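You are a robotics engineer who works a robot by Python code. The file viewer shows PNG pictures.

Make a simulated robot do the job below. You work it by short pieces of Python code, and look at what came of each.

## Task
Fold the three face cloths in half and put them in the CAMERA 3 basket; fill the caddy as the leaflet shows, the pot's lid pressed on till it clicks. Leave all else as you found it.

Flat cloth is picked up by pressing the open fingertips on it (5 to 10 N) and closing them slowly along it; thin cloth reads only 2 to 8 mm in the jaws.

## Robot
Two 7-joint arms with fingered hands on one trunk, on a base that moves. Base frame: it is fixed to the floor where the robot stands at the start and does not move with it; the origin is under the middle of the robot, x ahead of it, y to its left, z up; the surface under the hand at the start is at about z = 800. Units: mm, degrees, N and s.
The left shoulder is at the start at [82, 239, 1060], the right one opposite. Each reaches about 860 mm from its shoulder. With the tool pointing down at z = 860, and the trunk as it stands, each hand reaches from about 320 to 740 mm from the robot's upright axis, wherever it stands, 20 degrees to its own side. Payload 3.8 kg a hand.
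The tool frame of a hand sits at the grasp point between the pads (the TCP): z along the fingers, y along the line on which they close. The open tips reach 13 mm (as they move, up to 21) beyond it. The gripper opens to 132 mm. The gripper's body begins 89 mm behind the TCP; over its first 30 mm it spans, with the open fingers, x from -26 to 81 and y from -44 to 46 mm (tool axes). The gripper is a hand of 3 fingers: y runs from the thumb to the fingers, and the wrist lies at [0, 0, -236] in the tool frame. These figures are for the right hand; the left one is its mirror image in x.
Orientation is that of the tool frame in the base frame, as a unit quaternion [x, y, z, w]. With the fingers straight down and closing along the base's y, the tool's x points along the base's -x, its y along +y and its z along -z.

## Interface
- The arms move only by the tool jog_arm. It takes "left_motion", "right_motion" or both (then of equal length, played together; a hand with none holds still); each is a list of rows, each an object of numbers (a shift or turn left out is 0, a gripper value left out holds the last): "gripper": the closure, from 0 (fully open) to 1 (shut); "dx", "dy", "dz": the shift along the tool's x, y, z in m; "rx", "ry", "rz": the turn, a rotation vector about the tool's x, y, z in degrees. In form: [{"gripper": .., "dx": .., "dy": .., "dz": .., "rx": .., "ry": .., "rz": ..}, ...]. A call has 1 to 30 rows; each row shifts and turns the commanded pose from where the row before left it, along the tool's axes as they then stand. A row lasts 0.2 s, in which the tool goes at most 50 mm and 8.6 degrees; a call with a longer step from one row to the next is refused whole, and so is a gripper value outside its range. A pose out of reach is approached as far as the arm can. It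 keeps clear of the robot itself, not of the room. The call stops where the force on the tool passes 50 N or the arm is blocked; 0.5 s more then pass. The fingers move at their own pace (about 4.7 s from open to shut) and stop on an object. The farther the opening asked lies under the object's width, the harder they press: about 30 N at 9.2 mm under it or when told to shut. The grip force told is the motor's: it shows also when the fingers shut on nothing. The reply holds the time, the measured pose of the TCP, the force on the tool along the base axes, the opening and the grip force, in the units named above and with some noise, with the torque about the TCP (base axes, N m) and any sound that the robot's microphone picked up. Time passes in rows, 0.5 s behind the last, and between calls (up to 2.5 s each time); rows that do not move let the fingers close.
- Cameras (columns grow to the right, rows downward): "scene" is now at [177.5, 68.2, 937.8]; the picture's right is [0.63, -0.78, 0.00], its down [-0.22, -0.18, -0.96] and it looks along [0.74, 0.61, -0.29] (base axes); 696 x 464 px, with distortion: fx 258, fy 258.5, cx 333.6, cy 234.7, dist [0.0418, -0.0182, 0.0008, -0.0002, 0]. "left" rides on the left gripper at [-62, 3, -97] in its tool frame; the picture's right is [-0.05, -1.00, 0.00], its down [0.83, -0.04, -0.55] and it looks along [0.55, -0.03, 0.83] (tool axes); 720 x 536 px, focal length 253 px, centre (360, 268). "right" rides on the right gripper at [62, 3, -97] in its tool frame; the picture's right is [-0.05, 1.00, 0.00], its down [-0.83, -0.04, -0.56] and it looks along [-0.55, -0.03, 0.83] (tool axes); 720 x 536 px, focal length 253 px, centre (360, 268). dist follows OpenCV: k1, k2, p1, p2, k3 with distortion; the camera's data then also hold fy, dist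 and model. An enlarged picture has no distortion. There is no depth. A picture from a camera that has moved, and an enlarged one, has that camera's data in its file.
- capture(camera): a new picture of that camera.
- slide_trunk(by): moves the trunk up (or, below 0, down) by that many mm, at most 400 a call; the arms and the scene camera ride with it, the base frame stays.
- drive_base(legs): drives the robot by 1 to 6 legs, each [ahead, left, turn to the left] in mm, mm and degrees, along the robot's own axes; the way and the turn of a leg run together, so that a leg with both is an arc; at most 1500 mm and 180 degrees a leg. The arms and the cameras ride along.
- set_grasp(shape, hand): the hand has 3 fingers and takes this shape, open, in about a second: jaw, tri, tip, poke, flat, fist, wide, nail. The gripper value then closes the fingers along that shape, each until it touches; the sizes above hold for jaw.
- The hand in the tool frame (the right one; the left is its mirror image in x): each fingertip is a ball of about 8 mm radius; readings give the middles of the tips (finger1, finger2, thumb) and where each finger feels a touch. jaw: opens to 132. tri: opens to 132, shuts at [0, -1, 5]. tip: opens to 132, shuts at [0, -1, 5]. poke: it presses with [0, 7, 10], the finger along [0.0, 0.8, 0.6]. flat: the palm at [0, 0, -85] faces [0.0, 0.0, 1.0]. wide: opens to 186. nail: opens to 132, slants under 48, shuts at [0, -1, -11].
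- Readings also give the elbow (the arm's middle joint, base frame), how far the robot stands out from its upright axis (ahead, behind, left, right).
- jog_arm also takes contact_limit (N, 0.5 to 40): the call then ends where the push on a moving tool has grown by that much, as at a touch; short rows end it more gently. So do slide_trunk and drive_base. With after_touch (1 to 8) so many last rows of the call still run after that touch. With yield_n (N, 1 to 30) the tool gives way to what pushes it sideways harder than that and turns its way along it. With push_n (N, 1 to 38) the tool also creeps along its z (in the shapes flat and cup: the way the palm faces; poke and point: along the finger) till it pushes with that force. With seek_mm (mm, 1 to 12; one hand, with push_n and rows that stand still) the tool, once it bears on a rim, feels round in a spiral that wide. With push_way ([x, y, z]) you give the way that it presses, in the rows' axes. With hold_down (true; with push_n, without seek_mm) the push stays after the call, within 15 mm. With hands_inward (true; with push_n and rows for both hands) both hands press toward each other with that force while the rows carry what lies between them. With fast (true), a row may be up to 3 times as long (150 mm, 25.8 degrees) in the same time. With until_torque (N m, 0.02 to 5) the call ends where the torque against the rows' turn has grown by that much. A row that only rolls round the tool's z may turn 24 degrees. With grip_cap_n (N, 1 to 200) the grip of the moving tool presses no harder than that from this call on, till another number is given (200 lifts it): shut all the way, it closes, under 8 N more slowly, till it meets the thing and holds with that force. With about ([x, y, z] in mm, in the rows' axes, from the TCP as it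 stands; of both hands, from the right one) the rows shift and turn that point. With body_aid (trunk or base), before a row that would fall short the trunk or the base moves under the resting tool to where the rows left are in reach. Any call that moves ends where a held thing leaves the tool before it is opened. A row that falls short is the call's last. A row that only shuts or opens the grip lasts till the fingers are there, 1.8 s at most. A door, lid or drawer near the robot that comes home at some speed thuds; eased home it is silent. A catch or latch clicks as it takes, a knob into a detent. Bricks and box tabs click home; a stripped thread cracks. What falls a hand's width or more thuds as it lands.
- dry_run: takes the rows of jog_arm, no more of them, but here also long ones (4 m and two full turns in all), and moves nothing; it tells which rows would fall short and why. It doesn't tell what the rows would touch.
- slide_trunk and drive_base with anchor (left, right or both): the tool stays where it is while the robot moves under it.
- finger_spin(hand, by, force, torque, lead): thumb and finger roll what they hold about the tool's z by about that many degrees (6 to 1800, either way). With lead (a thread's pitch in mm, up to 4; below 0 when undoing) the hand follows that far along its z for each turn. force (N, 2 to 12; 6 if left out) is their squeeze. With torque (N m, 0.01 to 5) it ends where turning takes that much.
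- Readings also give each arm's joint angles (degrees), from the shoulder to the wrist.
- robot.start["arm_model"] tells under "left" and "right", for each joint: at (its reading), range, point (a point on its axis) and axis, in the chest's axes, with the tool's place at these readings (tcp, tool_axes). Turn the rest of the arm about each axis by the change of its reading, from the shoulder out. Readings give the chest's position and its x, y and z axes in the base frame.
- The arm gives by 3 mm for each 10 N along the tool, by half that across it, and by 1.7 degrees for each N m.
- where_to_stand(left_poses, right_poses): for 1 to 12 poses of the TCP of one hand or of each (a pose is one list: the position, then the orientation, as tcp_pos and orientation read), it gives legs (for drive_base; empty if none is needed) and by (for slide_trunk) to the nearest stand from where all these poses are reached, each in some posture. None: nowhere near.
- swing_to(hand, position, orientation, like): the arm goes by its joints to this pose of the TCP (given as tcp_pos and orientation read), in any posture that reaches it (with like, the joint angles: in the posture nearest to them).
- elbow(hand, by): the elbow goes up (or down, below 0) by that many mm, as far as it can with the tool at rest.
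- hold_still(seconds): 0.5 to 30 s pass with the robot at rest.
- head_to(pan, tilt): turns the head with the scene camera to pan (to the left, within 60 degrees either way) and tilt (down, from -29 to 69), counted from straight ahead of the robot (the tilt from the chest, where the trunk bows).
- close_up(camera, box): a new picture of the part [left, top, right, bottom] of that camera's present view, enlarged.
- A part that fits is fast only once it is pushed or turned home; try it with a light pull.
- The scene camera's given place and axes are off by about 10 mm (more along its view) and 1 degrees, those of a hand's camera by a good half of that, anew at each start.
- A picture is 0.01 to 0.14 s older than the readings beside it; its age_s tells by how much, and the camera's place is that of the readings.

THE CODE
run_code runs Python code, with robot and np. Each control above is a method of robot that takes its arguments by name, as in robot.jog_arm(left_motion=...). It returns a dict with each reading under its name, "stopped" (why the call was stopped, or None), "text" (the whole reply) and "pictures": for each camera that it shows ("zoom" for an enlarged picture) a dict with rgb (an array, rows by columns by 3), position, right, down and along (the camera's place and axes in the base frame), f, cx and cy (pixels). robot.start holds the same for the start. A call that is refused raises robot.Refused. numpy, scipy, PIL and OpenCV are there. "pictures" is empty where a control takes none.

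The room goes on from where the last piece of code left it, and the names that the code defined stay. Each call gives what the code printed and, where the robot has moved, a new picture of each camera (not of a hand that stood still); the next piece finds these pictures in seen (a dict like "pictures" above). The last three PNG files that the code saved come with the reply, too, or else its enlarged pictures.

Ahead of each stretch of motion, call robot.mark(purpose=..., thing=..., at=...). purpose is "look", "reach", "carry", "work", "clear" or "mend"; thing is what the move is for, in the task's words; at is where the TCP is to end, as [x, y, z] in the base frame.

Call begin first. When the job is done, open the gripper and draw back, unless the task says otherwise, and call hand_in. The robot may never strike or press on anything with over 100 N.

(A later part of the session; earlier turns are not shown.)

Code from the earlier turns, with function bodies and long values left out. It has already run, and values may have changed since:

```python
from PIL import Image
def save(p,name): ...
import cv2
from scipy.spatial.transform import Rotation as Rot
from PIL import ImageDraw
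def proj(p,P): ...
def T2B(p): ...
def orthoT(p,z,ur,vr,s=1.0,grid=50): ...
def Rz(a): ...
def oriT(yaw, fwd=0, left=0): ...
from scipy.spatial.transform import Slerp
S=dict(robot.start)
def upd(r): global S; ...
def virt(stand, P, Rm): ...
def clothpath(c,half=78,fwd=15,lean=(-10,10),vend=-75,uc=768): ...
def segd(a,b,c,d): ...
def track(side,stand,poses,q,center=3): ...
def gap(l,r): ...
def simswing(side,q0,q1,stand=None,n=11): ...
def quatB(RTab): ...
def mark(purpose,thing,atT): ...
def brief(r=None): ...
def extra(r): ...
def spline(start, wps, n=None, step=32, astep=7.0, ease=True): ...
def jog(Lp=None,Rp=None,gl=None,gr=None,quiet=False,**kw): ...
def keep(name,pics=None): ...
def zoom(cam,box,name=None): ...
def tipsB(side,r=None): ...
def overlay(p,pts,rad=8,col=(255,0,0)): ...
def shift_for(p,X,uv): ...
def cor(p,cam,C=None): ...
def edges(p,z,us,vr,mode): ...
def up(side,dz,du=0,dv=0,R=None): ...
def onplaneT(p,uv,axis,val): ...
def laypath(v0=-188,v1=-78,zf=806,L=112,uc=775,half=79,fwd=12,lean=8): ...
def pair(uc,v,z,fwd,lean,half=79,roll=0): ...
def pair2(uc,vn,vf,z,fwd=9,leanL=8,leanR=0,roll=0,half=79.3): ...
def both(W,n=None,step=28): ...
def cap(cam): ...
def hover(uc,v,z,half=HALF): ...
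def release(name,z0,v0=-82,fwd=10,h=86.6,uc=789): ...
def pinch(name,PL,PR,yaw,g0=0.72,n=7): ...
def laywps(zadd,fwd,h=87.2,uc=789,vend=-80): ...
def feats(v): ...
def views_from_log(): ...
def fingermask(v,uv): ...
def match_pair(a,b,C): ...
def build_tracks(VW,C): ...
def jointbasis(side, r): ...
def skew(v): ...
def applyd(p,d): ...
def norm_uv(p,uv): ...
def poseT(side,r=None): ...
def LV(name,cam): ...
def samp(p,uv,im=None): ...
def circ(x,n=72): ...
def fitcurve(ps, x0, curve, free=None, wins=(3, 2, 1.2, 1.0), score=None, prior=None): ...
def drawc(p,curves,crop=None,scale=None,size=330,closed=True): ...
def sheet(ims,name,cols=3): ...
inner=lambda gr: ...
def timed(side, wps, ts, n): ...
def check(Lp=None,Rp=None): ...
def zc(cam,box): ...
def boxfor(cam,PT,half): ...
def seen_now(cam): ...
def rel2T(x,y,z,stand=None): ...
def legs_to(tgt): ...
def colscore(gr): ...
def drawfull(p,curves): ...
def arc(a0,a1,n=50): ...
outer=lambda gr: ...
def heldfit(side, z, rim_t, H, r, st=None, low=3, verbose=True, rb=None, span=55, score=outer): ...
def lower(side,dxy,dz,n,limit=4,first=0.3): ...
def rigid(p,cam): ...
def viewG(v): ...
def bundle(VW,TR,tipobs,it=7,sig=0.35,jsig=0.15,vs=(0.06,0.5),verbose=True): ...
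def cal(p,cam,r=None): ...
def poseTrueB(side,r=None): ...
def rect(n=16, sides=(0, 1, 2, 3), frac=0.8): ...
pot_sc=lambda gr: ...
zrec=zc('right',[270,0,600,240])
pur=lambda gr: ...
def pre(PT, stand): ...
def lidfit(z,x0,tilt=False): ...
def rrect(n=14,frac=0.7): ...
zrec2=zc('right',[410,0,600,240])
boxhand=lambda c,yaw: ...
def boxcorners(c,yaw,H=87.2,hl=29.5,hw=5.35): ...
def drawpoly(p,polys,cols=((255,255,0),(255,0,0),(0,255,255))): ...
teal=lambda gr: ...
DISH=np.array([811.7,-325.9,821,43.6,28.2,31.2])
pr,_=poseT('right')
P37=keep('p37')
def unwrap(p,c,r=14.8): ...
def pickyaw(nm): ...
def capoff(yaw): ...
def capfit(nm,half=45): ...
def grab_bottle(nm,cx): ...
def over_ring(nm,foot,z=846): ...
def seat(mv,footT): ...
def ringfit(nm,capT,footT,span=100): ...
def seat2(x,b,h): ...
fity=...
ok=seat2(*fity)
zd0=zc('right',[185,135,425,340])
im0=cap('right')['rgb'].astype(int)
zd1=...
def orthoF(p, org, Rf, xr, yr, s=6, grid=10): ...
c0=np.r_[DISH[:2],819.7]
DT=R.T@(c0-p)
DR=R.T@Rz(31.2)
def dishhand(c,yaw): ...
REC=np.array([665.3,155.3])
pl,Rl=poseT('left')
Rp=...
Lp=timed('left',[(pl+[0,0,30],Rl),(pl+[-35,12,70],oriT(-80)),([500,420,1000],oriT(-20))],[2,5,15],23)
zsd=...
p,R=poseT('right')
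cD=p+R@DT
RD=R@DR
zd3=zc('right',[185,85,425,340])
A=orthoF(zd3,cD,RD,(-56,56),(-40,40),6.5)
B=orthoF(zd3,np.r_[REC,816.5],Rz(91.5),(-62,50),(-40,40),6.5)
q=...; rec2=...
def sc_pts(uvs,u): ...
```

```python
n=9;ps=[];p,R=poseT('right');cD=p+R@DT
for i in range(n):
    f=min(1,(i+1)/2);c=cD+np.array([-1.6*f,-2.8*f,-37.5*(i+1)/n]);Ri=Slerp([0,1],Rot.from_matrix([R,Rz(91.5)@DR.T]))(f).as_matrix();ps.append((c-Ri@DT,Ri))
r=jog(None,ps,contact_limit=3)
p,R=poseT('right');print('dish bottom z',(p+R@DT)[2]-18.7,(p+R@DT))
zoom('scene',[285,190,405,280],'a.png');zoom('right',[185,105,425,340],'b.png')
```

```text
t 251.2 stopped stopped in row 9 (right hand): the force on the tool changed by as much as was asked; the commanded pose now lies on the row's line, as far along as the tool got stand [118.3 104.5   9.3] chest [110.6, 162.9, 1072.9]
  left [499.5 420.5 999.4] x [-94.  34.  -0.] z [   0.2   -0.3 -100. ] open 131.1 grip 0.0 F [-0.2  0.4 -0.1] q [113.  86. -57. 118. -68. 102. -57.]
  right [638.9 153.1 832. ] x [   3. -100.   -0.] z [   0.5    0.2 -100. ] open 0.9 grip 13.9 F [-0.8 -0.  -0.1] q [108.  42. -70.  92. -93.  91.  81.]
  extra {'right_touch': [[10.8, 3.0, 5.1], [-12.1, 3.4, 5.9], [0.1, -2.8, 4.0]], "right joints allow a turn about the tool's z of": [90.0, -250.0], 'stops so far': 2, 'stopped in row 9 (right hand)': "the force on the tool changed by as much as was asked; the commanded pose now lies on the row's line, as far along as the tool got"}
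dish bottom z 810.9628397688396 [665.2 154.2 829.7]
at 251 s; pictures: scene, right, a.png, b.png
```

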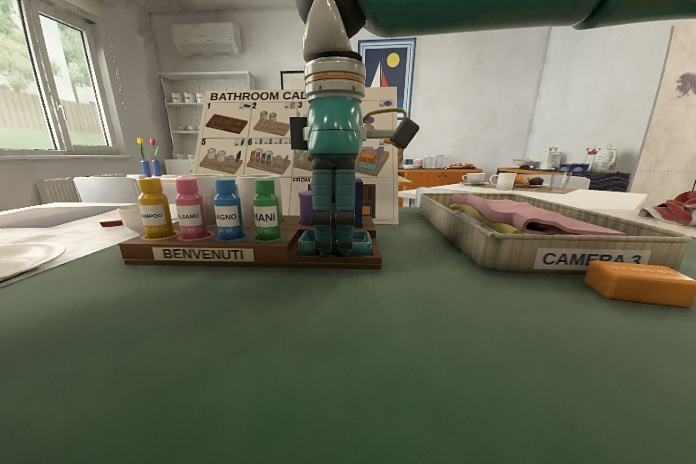

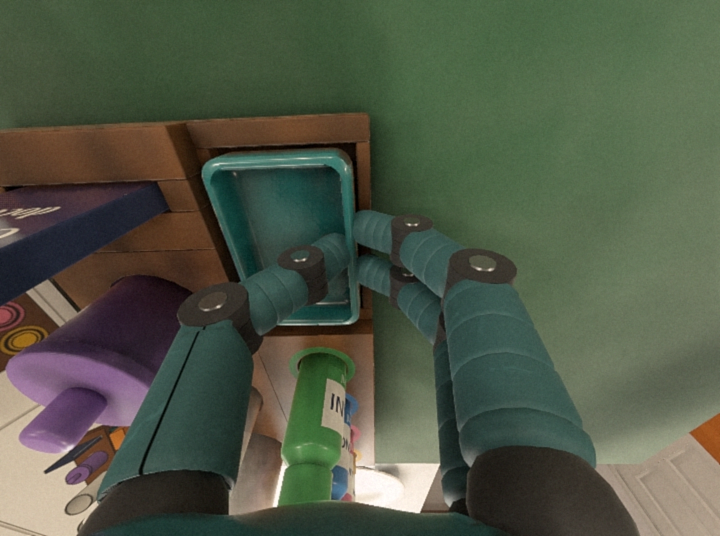

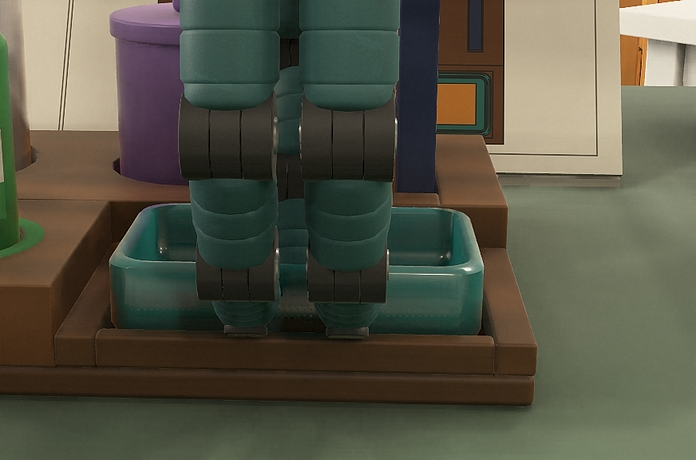

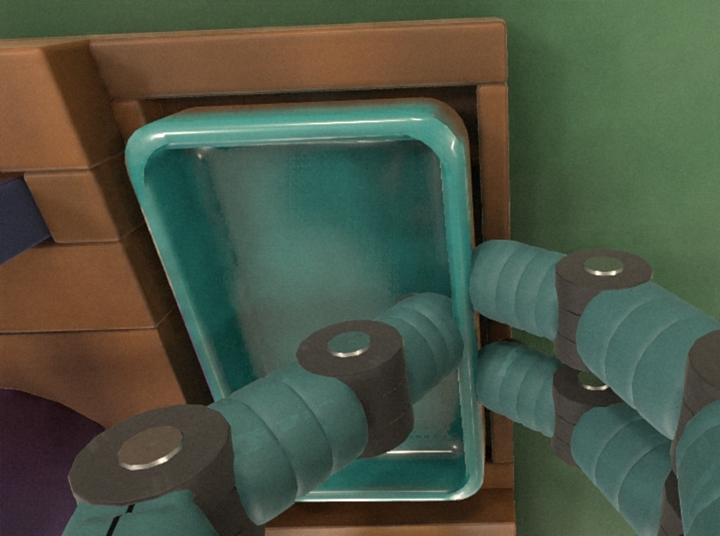

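```python
sv=[LV('p15','left'),LV('p18','left'),LV('p12','left'),LV('p13','left'),LV('p23','right'),LV('p26','right'),LV('p9','right'),LV('p14','right')]
org=lambda gr:-(gr[...,0]-gr[...,1])
soap,q=fitcurve(sv,[596,-131,826,31,21,81],rect(n=14,frac=0.65),wins=(4,2.5,1.5),score=lambda gr:-gr[...,0]);print(soap,q)
sheet([drawc(p_,[rect(n=14,frac=0.65)(soap)[0]],size=250) for p_ in sv+[LV('p19','scene'),LV('p36','scene')]],'a.png',5)
p,R=poseT('right');ys=soap[5]+90
Rp=timed('right',[(p+[0,0,0.6],R),(p+[0,0,25],R),([625,90,890],oriT(112)),([598,-100,885],oriT(ys-8)),([soap[0],soap[1],865],oriT(ys))],[2,4,8,15,18],18)
if check(None,Rp):
    mark('reach','soap',[soap[0],soap[1],825]);r=jog(None,Rp,None,[0.9]*4+[0.40]*14)
    zso=zc('right',[260,120,460,290]);save(zso,'b.png');zoom('scene',[285,190,405,280],'c.png')
```

```text
[ 595.2 -130.4  824.9   31.    18.8   79.5] (390, 0.39)
right 18 max step 33 mm 7.1 deg
every row is in reach
right 
t 256.1 stopped None stand [118.3 104.5   9.3] chest [110.6, 162.9, 1072.9]
  left [499.6 420.6 999.5] x [-94.  34.  -0.] z [   0.2   -0.3 -100. ] open 131.1 grip 0.0 F [-0.2  0.4  0. ] q [113.  86. -57. 118. -68. 102. -57.]
  right [ 593.8 -131.6  865.4] x [ 98. -18.  -0.] z [  -0.4   -0.1 -100. ] open 77.1 grip 0.1 F [-0.7  0.2 -0.3] q [ 88.  93. -57. 123. -82.  86. -17.]
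  extra {"right joints allow a turn about the tool's z of": [190.0, -150.0], 'stops so far': 2}
at 256 s; pictures: scene, right, a.png, b.png, c.png
```

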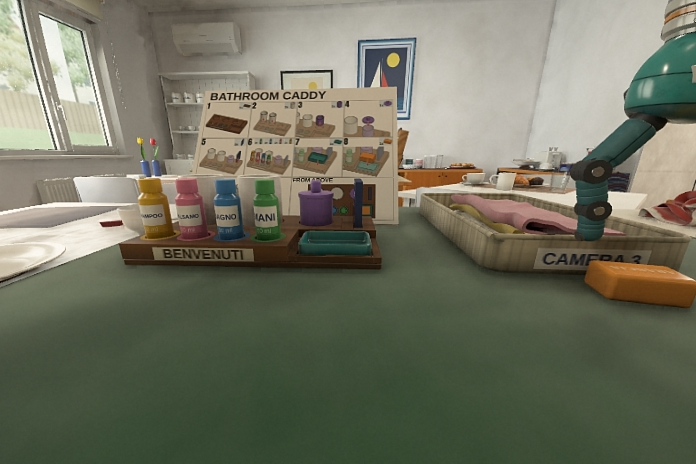

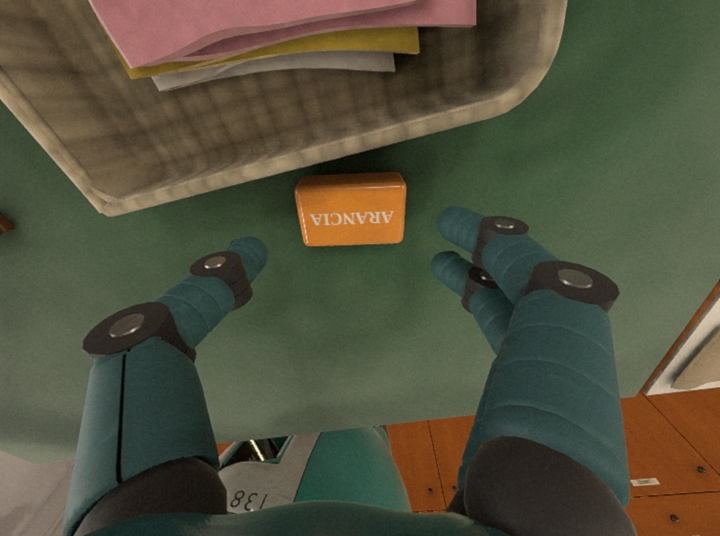

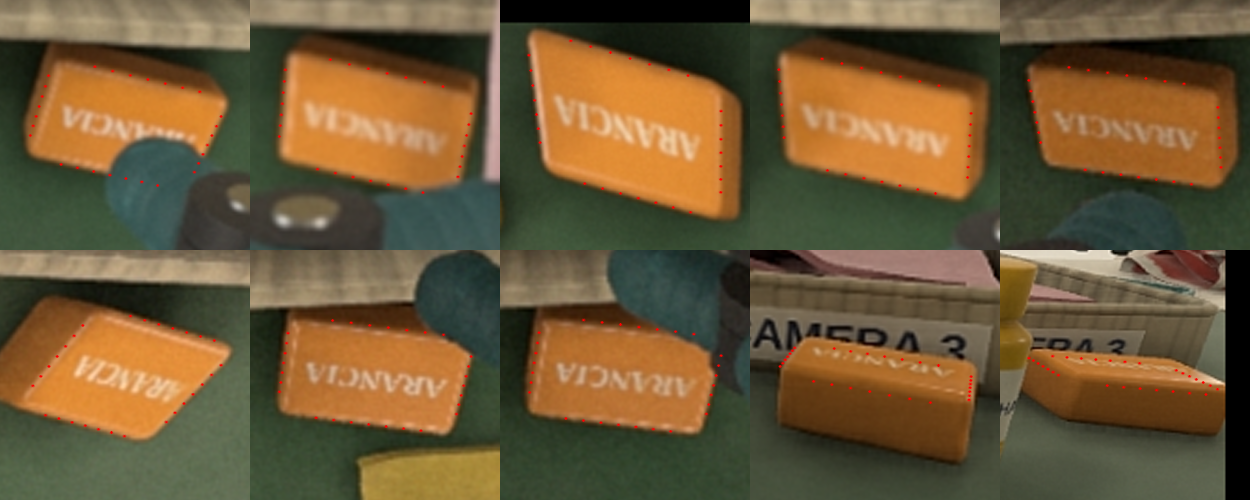

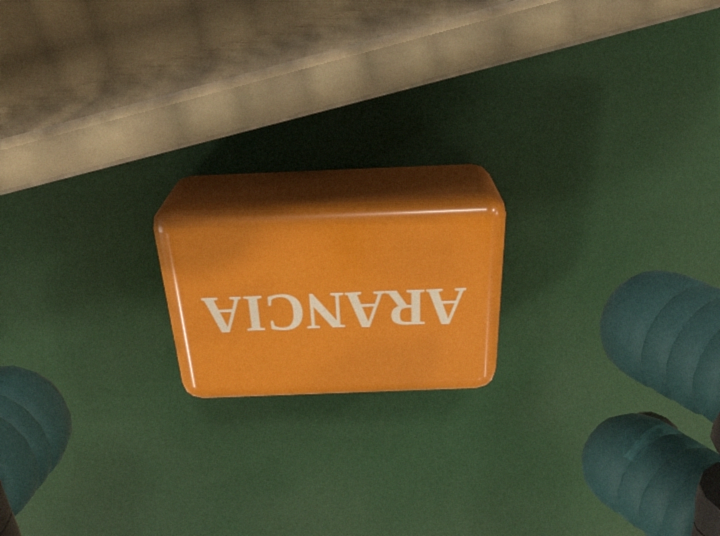

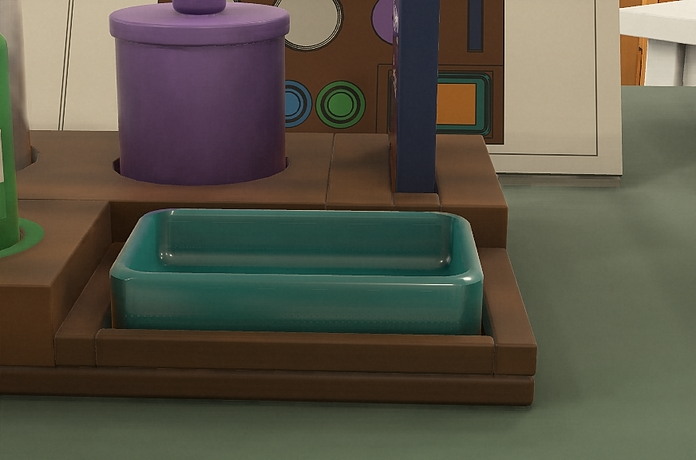

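```python
import inspect
brief()
print(poseT('right'))
print(soap)
```

```text
t 256.1 stopped None stand [118.3 104.5   9.3] chest [110.6, 162.9, 1072.9]
  left [499.6 420.6 999.5] x [-94.  34.  -0.] z [   0.2   -0.3 -100. ] open 131.1 grip 0.0 F [-0.2  0.4  0. ] q [113.  86. -57. 118. -68. 102. -57.]
  right [ 593.8 -131.6  865.4] x [ 98. -18.  -0.] z [  -0.4   -0.1 -100. ] open 77.1 grip 0.1 F [-0.7  0.2 -0.3] q [ 88.  93. -57. 123. -82.  86. -17.]
(array([ 593.8, -131.6,  865.4]), array([[ 1. , -0.2, -0. ],
       [-0.2, -1. , -0. ],
       [-0. ,  0. , -1. ]]))
[ 595.2 -130.4  824.9   31.    18.8   79.5]
at 256 s; pictures: none, as the robot has not moved
```

```python
pr=cap('right');save(pr,'r_now')
zso=zoom('right',[240,200,480,380],'zso')
ps=cap('scene');save(ps,'s_now')
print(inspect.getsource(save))
```

```text
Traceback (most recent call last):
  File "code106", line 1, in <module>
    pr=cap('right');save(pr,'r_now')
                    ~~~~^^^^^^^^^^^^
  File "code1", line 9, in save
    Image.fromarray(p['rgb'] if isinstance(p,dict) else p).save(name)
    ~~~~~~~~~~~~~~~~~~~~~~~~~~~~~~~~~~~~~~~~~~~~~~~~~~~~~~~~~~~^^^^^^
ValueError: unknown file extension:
at 256 s; pictures: none, as the robot has not moved
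```

```python
pr=cap('right');save(pr,'r_now.png')
zso=zoom('right',[240,200,480,380],'zso.png')
ps=cap('scene');save(ps,'s_now.png')
```

```text
at 256 s; pictures: r_now.png, zso.png, s_now.png
```

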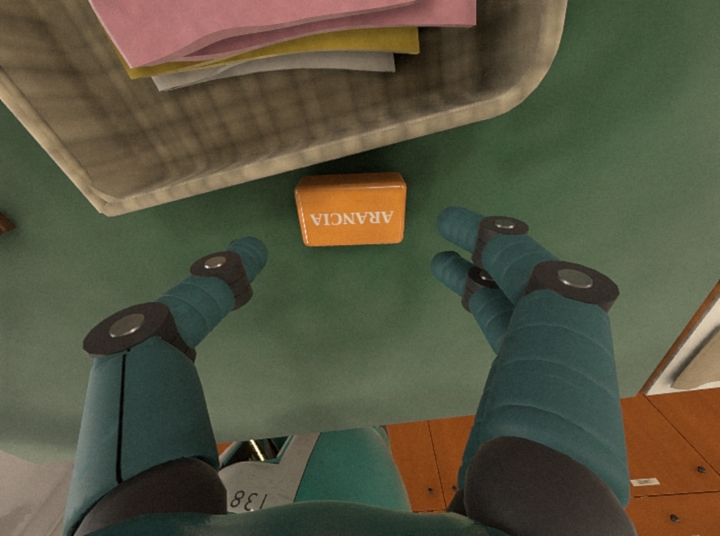

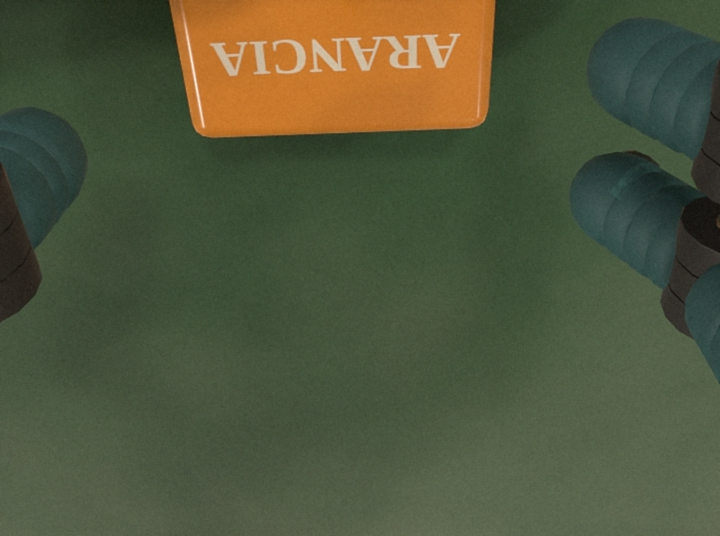

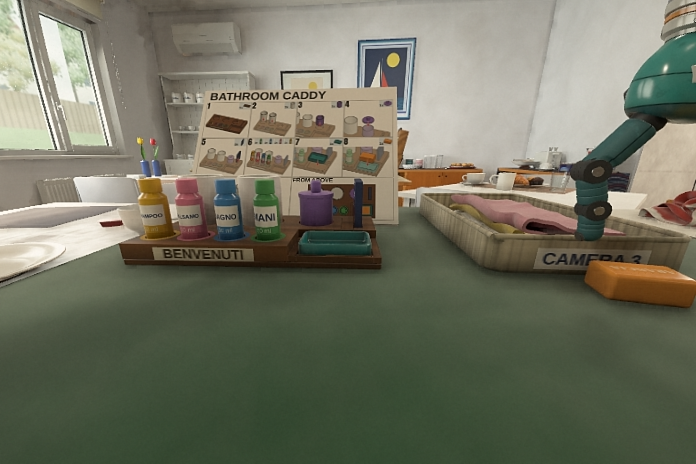

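```python
z8=zoom('scene',[335,135,400,178],'z8.png')
zs=zoom('right',[270,150,430,270],'zs.png')
zcal=cal(zs,'right')
zd=zoom('scene',[285,190,405,280],'zd.png')
```

```text
at 256 s; pictures: z8.png, zs.png, zd.png
```

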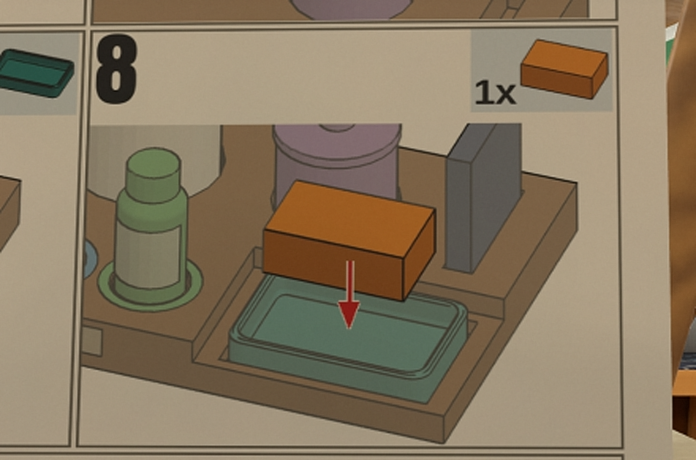

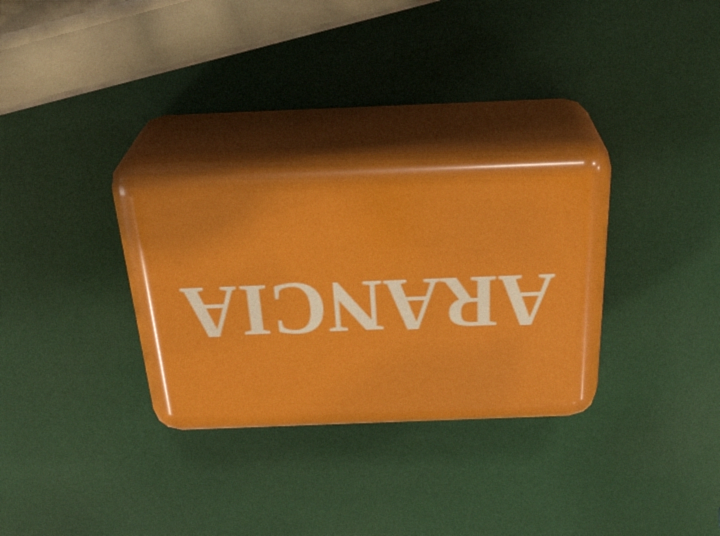

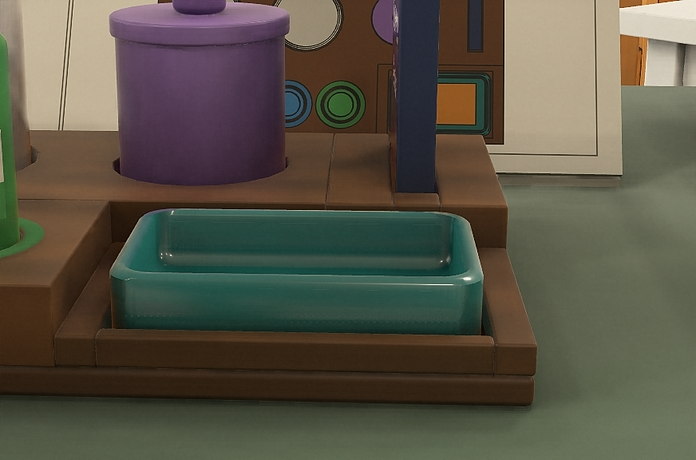

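```python
I=orthoT(zcal,823,(560,630),(-175,-85),s=8,grid=10);I.save('o.png')
x,q=fitcurve([zcal],[595.2,-130.4,823,31,18.8,79.5],rect(sides=(0,1,2)),free=[0,1,3,5]);print(x,q)
x2,q=fitcurve([zcal],[595.2,-130.4,803,31,18.8,79.5],rect(sides=(3,)),free=[4,5],wins=(4,2,1));print(x2,q)
print({k:S[k] for k in S if 'right' in k and ('tip' in k or 'touch' in k)})
```

```text
[ 595.1 -130.7  823.    31.1   18.8   79.2] (48, 0.01)
[ 595.2 -130.4  803.    31.    19.4   79.3] (16, 0.01)
{'right_fingertips': [[12.2, 47.3, 4.8], [-11.8, 47.2, 5.3], [0.1, -49.2, 4.6]]}
at 256 s; pictures: o.png
```

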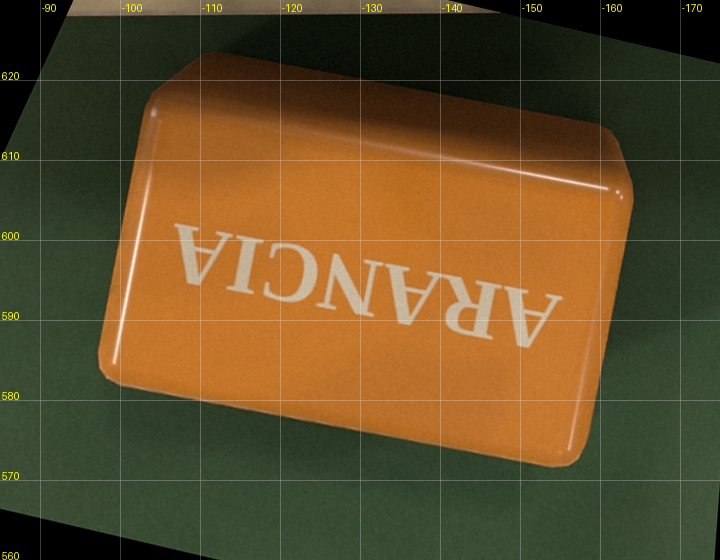

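```python
g=np.array([595.0,-131.2,824.0]);Rg=oriT(169.3)
mark('reach','soap',g)
Rp=timed('right',[(np.array([595.0,-131.2,845]),Rg),(g,Rg)],[2,5],5)
if check(None,Rp):
    r=jog(None,Rp,contact_limit=6)
    if not r['stopped']:
        r=upd(robot.jog_arm(right_motion=[{'gripper':1.0}],grip_cap_n=12));brief(r);extra(r)
zg=zoom('right',[230,160,490,354],'zg.png')
```

```text
right 5 max step 11 mm 0.2 deg
every row is in reach
right 
t 258.2 stopped None stand [118.3 104.5   9.3] chest [110.6, 162.8, 1073.6]
  left [499.7 420.6 999.4] x [-94.  34.  -0.] z [   0.2   -0.3 -100. ] open 131.1 grip 0.1 F [-0.1  0.4 -0.1] q [112.  86. -57. 118. -68. 102. -57.]
  right [ 595.3 -130.   823.5] x [ 98. -18.  -0.] z [  -0.4   -0.1 -100. ] open 77.1 grip 0.1 F [-0.6 -0.1 -0.3] q [ 86.  91. -61. 122. -88.  82. -17.]
  extra {"right joints allow a turn about the tool's z of": [180.0, -150.0], 'stops so far': 2}
t 259.8 stopped None stand [118.3 104.5   9.3] chest [110.6, 162.8, 1073.6]
  left [499.6 420.6 999.5] x [-94.  34.  -0.] z [   0.2   -0.3 -100. ] open 131.1 grip 0.0 F [-0.1  0.4 -0.1] q [112.  86. -57. 118. -68. 102. -57.]
  right [ 595.  -130.1  823.6] x [ 98. -18.  -0.] z [  -0.4   -0.1 -100. ] open 56.7 grip 12.1 F [-0.7  0.1 -0.3] q [ 86.  91. -61. 122. -88.  82. -17.]
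  extra {'left_mean force': [-0.16, 0.26, -0.07], 'right_mean force': [-0.57, -0.33, -0.3], 'right_touch': [[11.8, 31.5, 5.2], [-11.5, 30.1, 5.1], [0.7, -31.4, 3.8]], "right joints allow a turn about the tool's z of": [180.0, -150.0], 'stops so far': 2}
at 260 s; pictures: scene, right, zg.png
```

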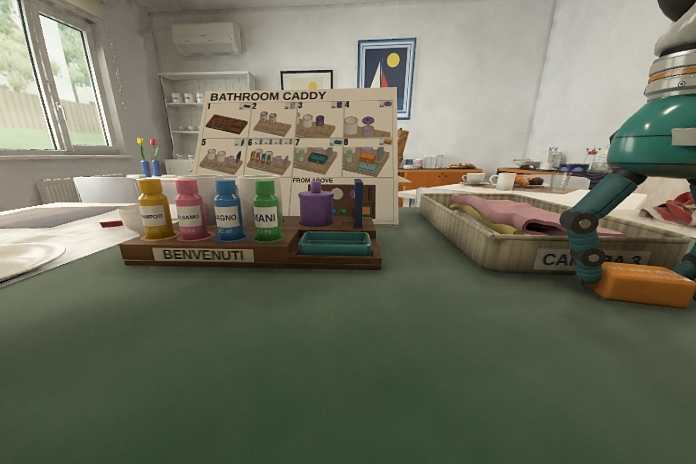

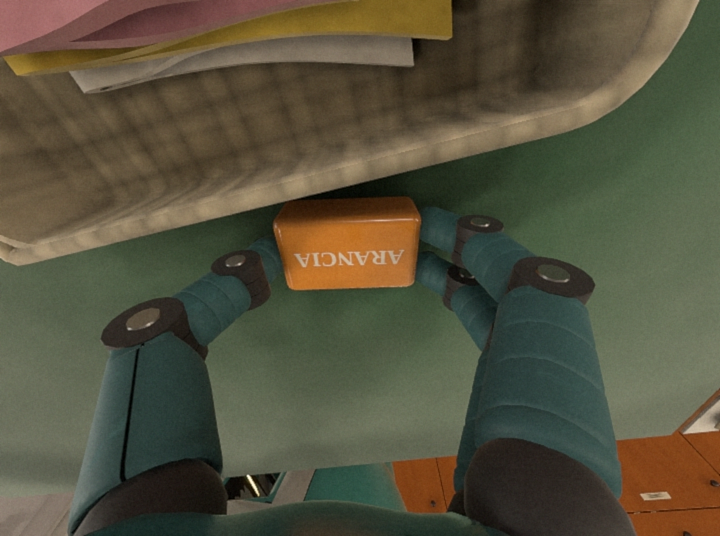

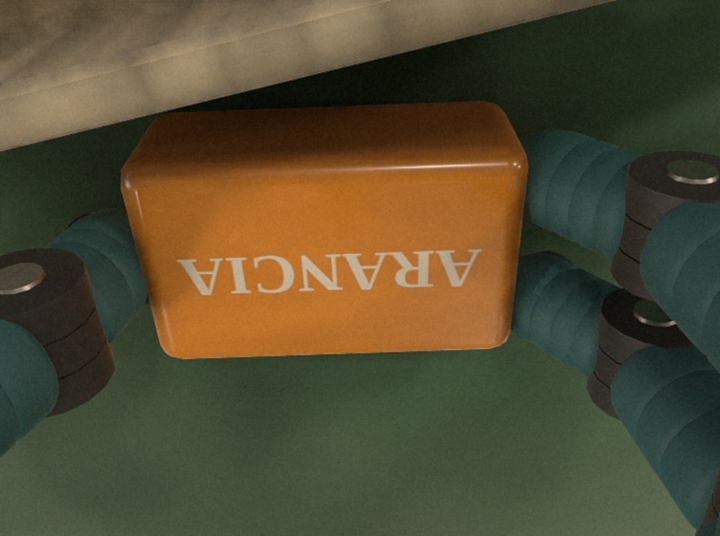

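```python
Rd=oriT(181.5);h=np.array([665.2,148.5,868.0])
mark('carry','soap',(665.2,149,842))
Rp=timed('right',[(np.array([593,-128,862]),oriT(170)),(np.array([600,-70,892]),oriT(173)),(np.array([640,80,897]),oriT(179.5)),(np.array([663,142,888]),Rd),(h,Rd)],[3,6,10,13,16],16)
for p,R in Rp: print(p)
if check(None,Rp):
    r=jog(None,Rp)
zg=zoom('right',[230,140,490,334],'zg.png')
zd=zoom('scene',[245,150,405,280],'zd.png')
```

```text
[ 594.1 -129.9  834.2]
[ 593.3 -129.2  848.6]
[ 593. -128.  862.]
[ 594.  -117.9  874.3]
[596.6 -95.9 885.7]
[600. -70. 892.]
[606.7 -37.4 894.1]
[617.5   4.4 895.7]
[629.6  46.5 896.7]
[640.  80. 897.]
[649.5 106.9 895.6]
[658.4 130.  892.2]
[663. 142. 888.]
[664.2 145.4 881.5]
[664.9 147.7 873.4]
[665.2 148.5 868. ]
right 16 max step 44 mm 1.6 deg
every row is in reach
right 
t 263.4 stopped None stand [118.3 104.5   9.3] chest [110.5, 162.7, 1074.0]
  left [499.7 420.5 999.5] x [-94.  34.  -0.] z [   0.2   -0.3 -100. ] open 131.1 grip 0.0 F [0.  0.3 0. ] q [112.  86. -58. 118. -68. 102. -57.]
  right [667.7 147.5 869.1] x [100.   2.   1.] z [   0.8    0.4 -100. ] open 57.0 grip 11.7 F [-0.6  0.2 -0.6] q [109.  42. -66.  86. -92.  96. -14.]
  extra {'right_touch': [[12.2, 31.3, 4.7], [-11.1, 30.7, 4.9], [0.0, -31.5, 3.3]], "right joints allow a turn about the tool's z of": [180.0, -150.0], 'stops so far': 2}
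at 263 s; pictures: scene, right, zg.png, zd.png
```

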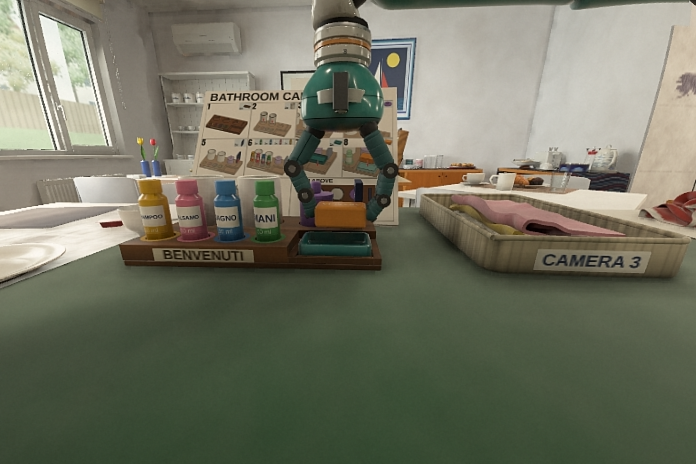

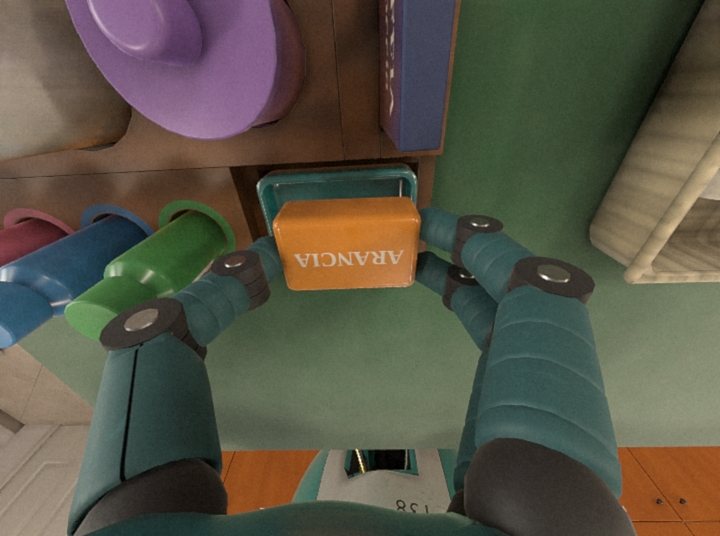

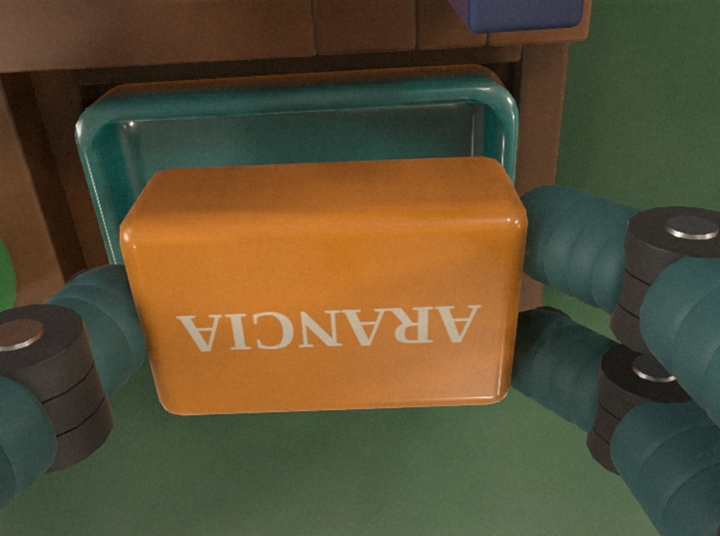

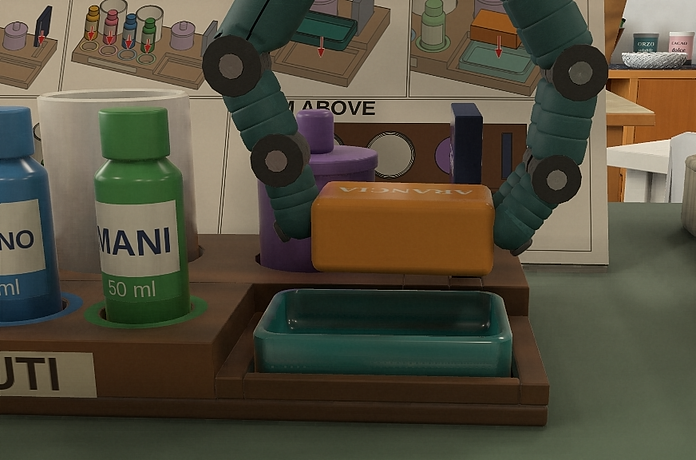

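```python
zz=cal(zg,'right');p,R=poseT('right')
xs,q=fitcurve([zz],[p[0],p[1]-0.5,p[2]-0.6,31,18.8,91.5],rect(sides=(0,1,2)),free=[0,1,3,5]);print('soap',xs,q)
I=orthoT(zz,828,(620,710),(95,210),s=6,grid=10);I.save('o.png')
I=orthoT(zz,p[2]-0.6,(620,710),(95,210),s=6,grid=10);I.save('o2.png')
```

```text
soap [667.5 149.1 868.5  31.3  18.8  91.1] (45, 0.06)
at 263 s; pictures: o.png, o2.png
```

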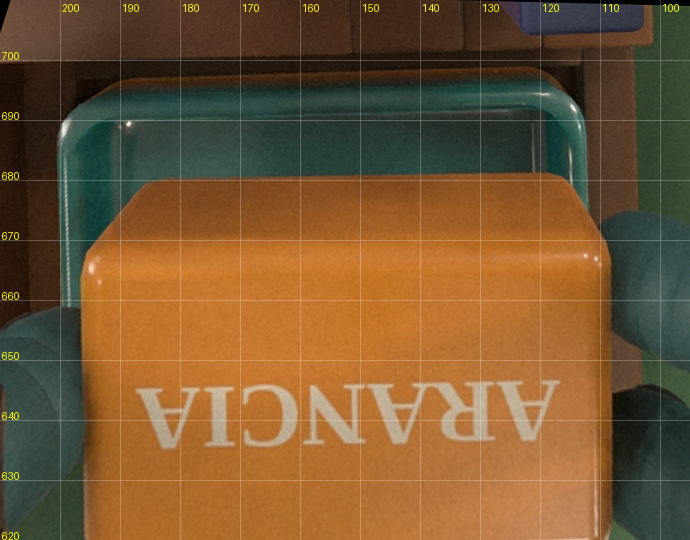

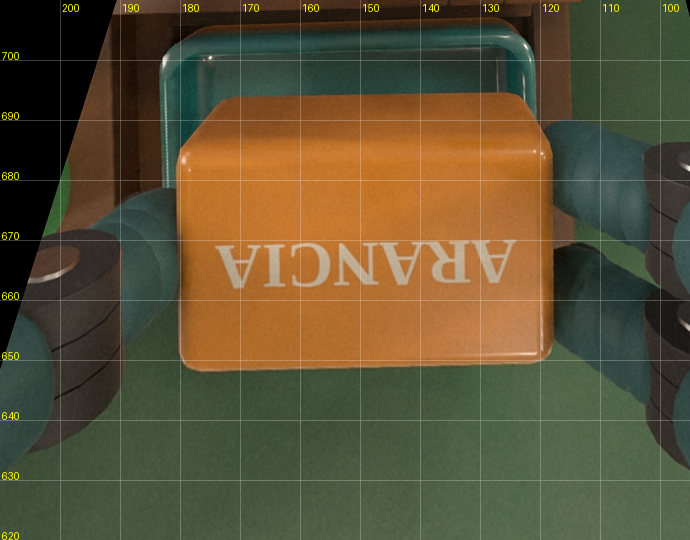

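```python
mark('carry','soap',(667.3,151.8,841))
r=lower('right',(-0.5,4.3),31,8,limit=2.5)
zg=zoom('right',[230,140,490,334],'zg.png')
zd=zoom('scene',[245,150,405,280],'zd.png')
```

```text
t 265.7 stopped stopped in row 8 (right hand): the force on the tool changed by as much as was asked; the commanded pose now lies on the row's line, as far along as the tool got stand [118.3 104.5   9.3] chest [110.4, 162.7, 1074.0]
  left [499.5 420.5 999.4] x [-94.  34.  -0.] z [   0.2   -0.3 -100. ] open 131.1 grip 0.1 F [-0.1  0.5  0. ] q [112.  86. -58. 118. -68. 102. -57.]
  right [666.5 152.4 843.3] x [100.   2.   1.] z [   0.8    0.4 -100. ] open 57.0 grip 12.1 F [-0.5 -0.4  0. ] q [107.  40. -67.  86. -94.  94. -14.]
  extra {'right_touch': [[10.5, 30.7, 4.6], [-12.4, 30.4, 4.3], [0.2, -32.1, 4.8]], "right joints allow a turn about the tool's z of": [190.0, -150.0], 'stops so far': 2, 'stopped in row 8 (right hand)': "the force on the tool changed by as much as was asked; the commanded pose now lies on the row's line, as far along as the tool got"}
at 266 s; pictures: scene, right, zg.png, zd.png
```

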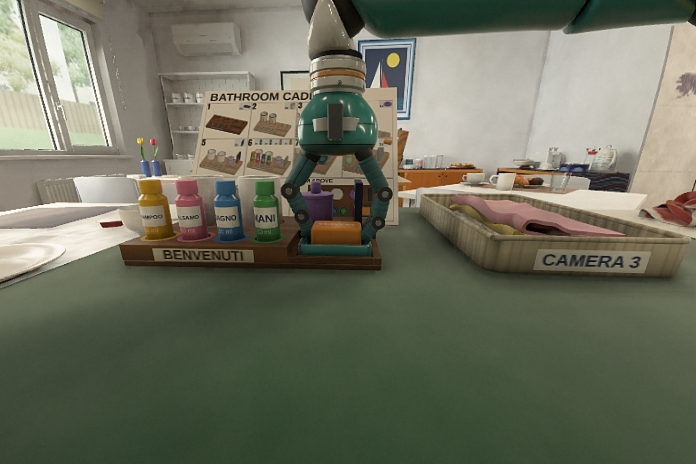

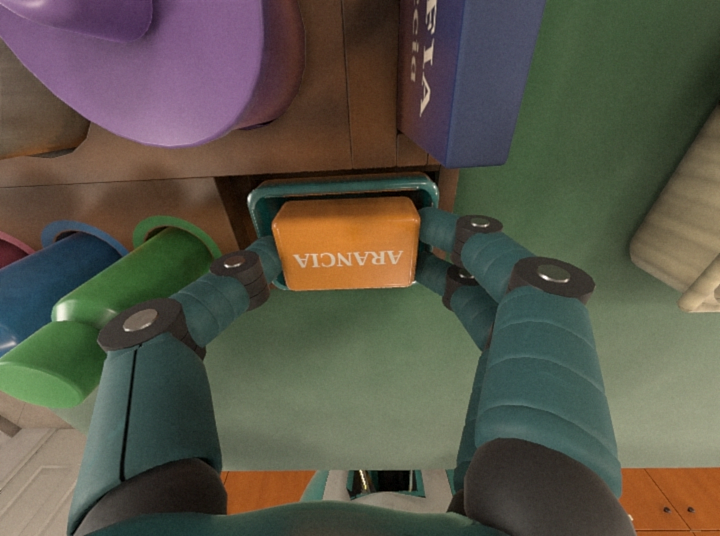

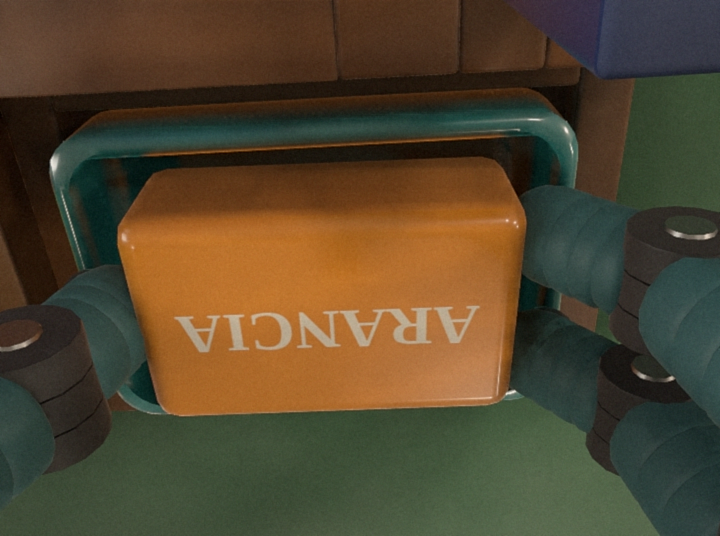

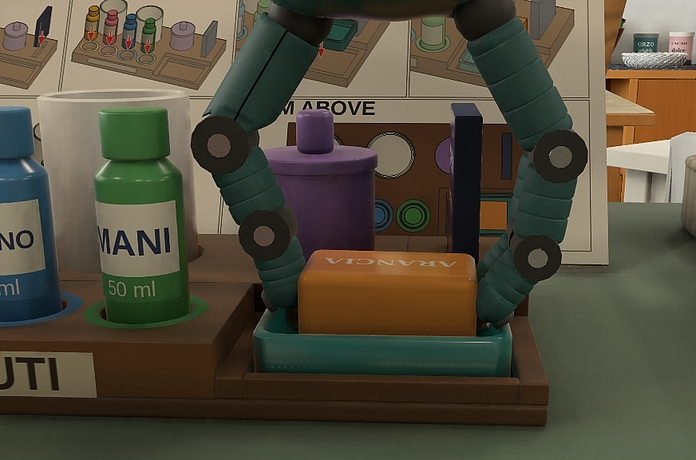

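```python
p,R=poseT('right')
mark('clear','soap',p)
r=upd(robot.jog_arm(right_motion=[{'gripper':0.50}]));brief(r);extra(r)
zg=zoom('right',[230,140,490,334],'zg.png')
zd=zoom('scene',[245,150,405,280],'zd.png')
```

```text
t 266.8 stopped None stand [118.3 104.5   9.3] chest [110.3, 162.9, 1074.0]
  left [499.6 420.8 999.4] x [-94.  34.  -0.] z [   0.2   -0.3 -100. ] open 131.1 grip 0.0 F [-0.1  0.5 -0.1] q [112.  86. -58. 118. -68. 102. -57.]
  right [666.4 153.1 843.9] x [100.   2.   1.] z [   0.8    0.4 -100. ] open 63.9 grip 0.1 F [-0.7  2.4  1.1] q [107.  40. -67.  86. -94.  94. -14.]
  extra {'left_mean force': [-0.25, 0.44, -0.02], 'right_mean force': [-0.81, 0.42, 0.59], 'right_touch': [[7.2, 39.8, 13.8], [-16.3, 40.0, 12.9], None], "right joints allow a turn about the tool's z of": [190.0, -150.0], 'stops so far': 2}
at 267 s; pictures: scene, right, zg.png, zd.png
```

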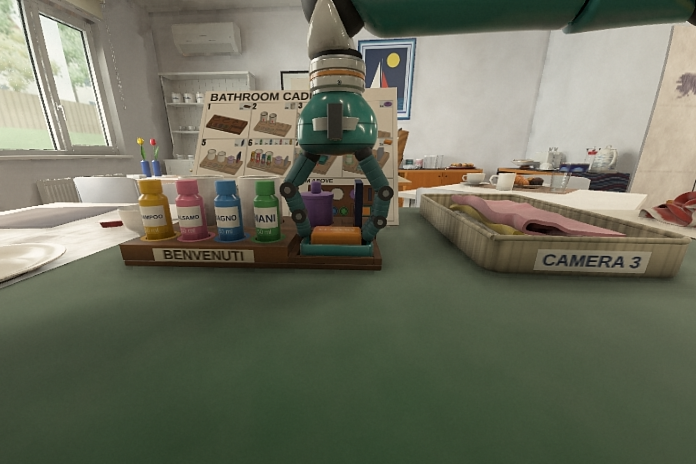

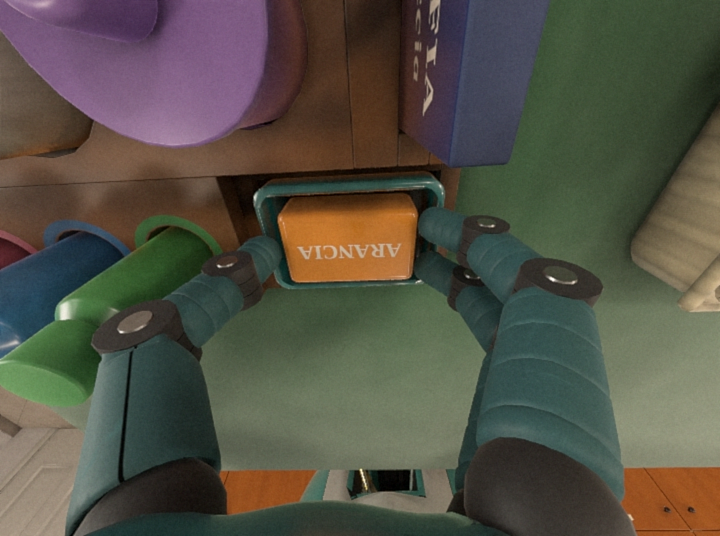

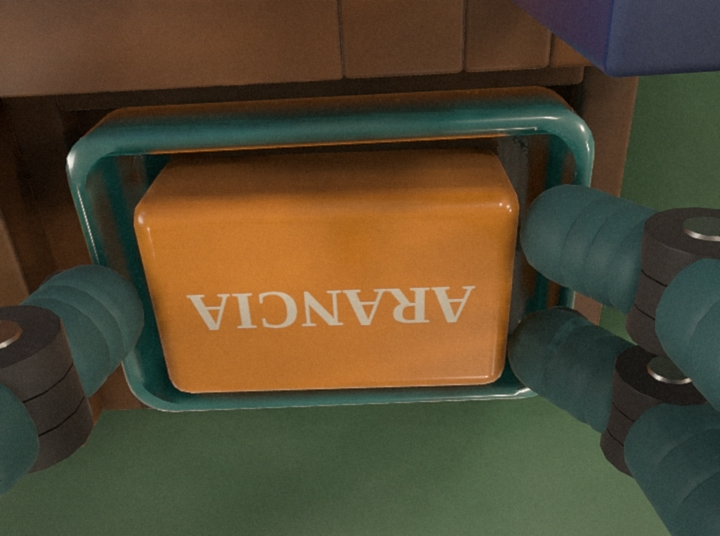

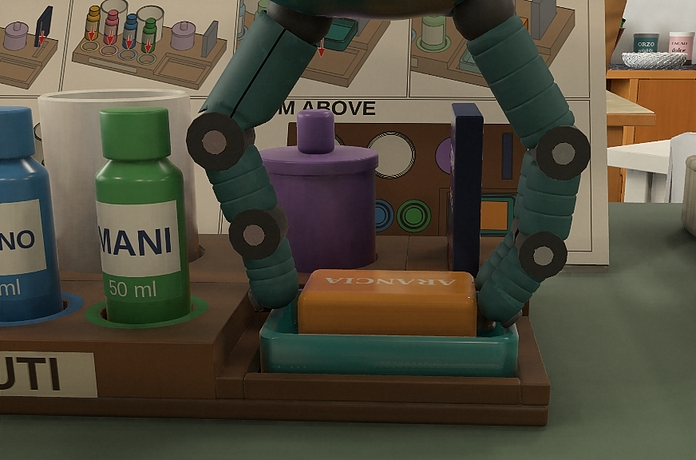

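```python
p,R=poseT('right');e=np.array([600,20,1010.])
mark('clear','soap',e)
Rp=timed('right',[(p+[0,0.8,10],R),(p+[-2,-2,50],R),(np.array([645,115,955.]),oriT(181)),(e,oriT(178))],[2,4,8,13],13)
gr=[0.5]*5+[0.45,0.37,0.28,0.19,0.1,0.02,0,0]
for (pp,_),gg in zip(Rp,gr): print(pp,gg)
if check(None,Rp):
    r=jog(None,Rp,None,gr)
zd=zoom('scene',[110,150,400,285],'zd.png')
zb=zoom('scene',[410,160,696,295],'zb.png')
```

```text
[666.4 153.7 846.9] 0.5
[666.4 153.9 853.9] 0.5
[665.8 153.1 871.5] 0.5
[664.4 151.1 893.9] 0.5
[661.7 146.5 910.9] 0.5
[657.  138.  926.8] 0.45
[651.2 127.  941.5] 0.37
[645. 115. 955.] 0.28
[636.9  98.6 968.5] 0.19
[626.3  76.4 982.4] 0.1
[615.3  52.9 995. ] 0.02
[ 605.9   32.7 1004.7] 0
[ 600.   20. 1010.] 0
right 13 max step 29 mm 0.6 deg
every row is in reach
right 
t 269.9 stopped None stand [118.3 104.5   9.3] chest [110.6, 162.9, 1073.2]
  left [499.6 420.7 999.4] x [-94.  34.  -0.] z [   0.2   -0.3 -100. ] open 131.1 grip 0.0 F [-0.2  0.4 -0.2] q [112.  86. -57. 118. -68. 102. -57.]
  right [ 601.5   19.3 1009.9] x [100.  -3.  -0.] z [  -0.5   -0.5 -100. ] open 132.0 grip 0.1 F [-0.4  0.1 -0.4] q [120.  68. -62. 108. -70. 104.  -8.]
  extra {"right joints allow a turn about the tool's z of": [180.0, -160.0], 'stops so far': 2}
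at 270 s; pictures: scene, right, zd.png, zb.png
```

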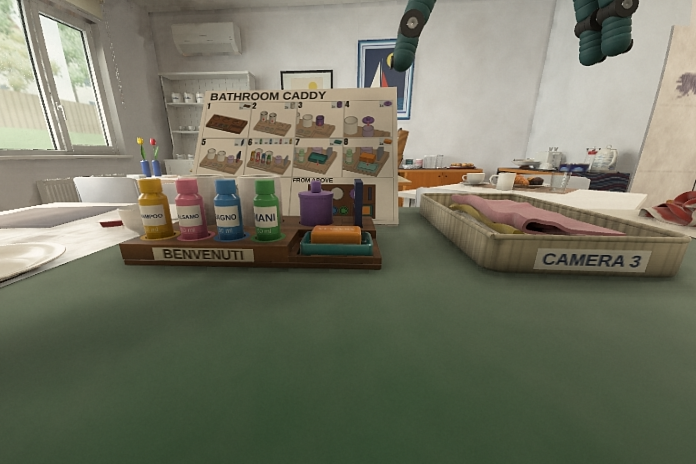

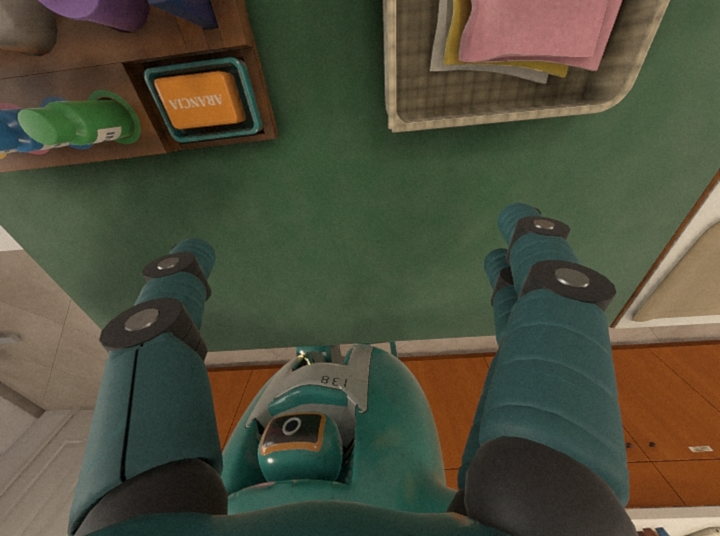

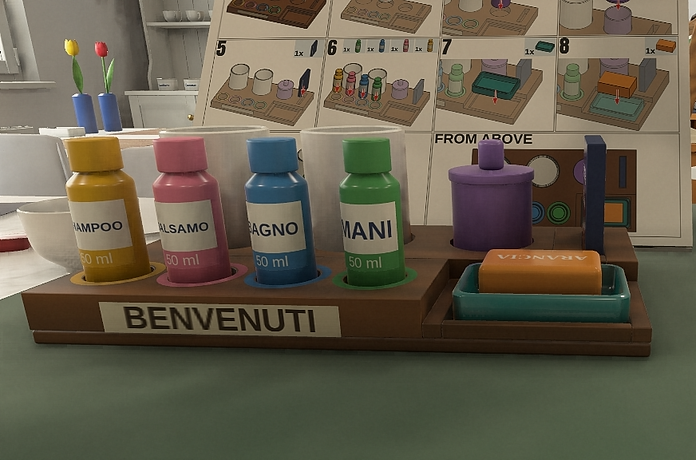

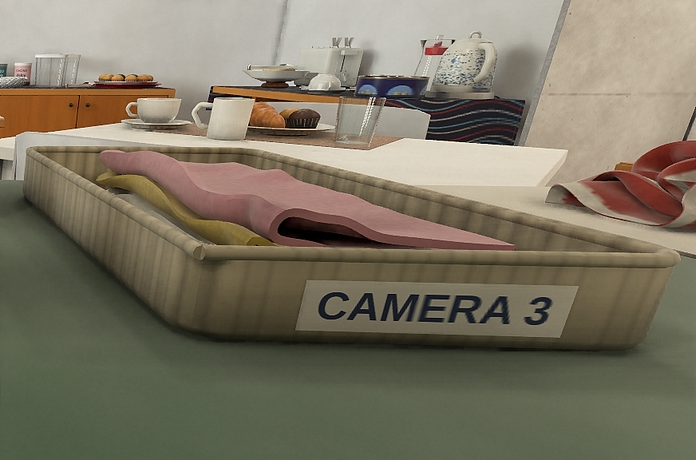

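```python
a=zoom('scene',[280,165,390,262],'f1.png')
b=zoom('scene',[195,85,405,225],'f2.png')
c=zoom('right',[100,20,290,162],'f3.png')
```

```text
at 270 s; pictures: f1.png, f2.png, f3.png
```

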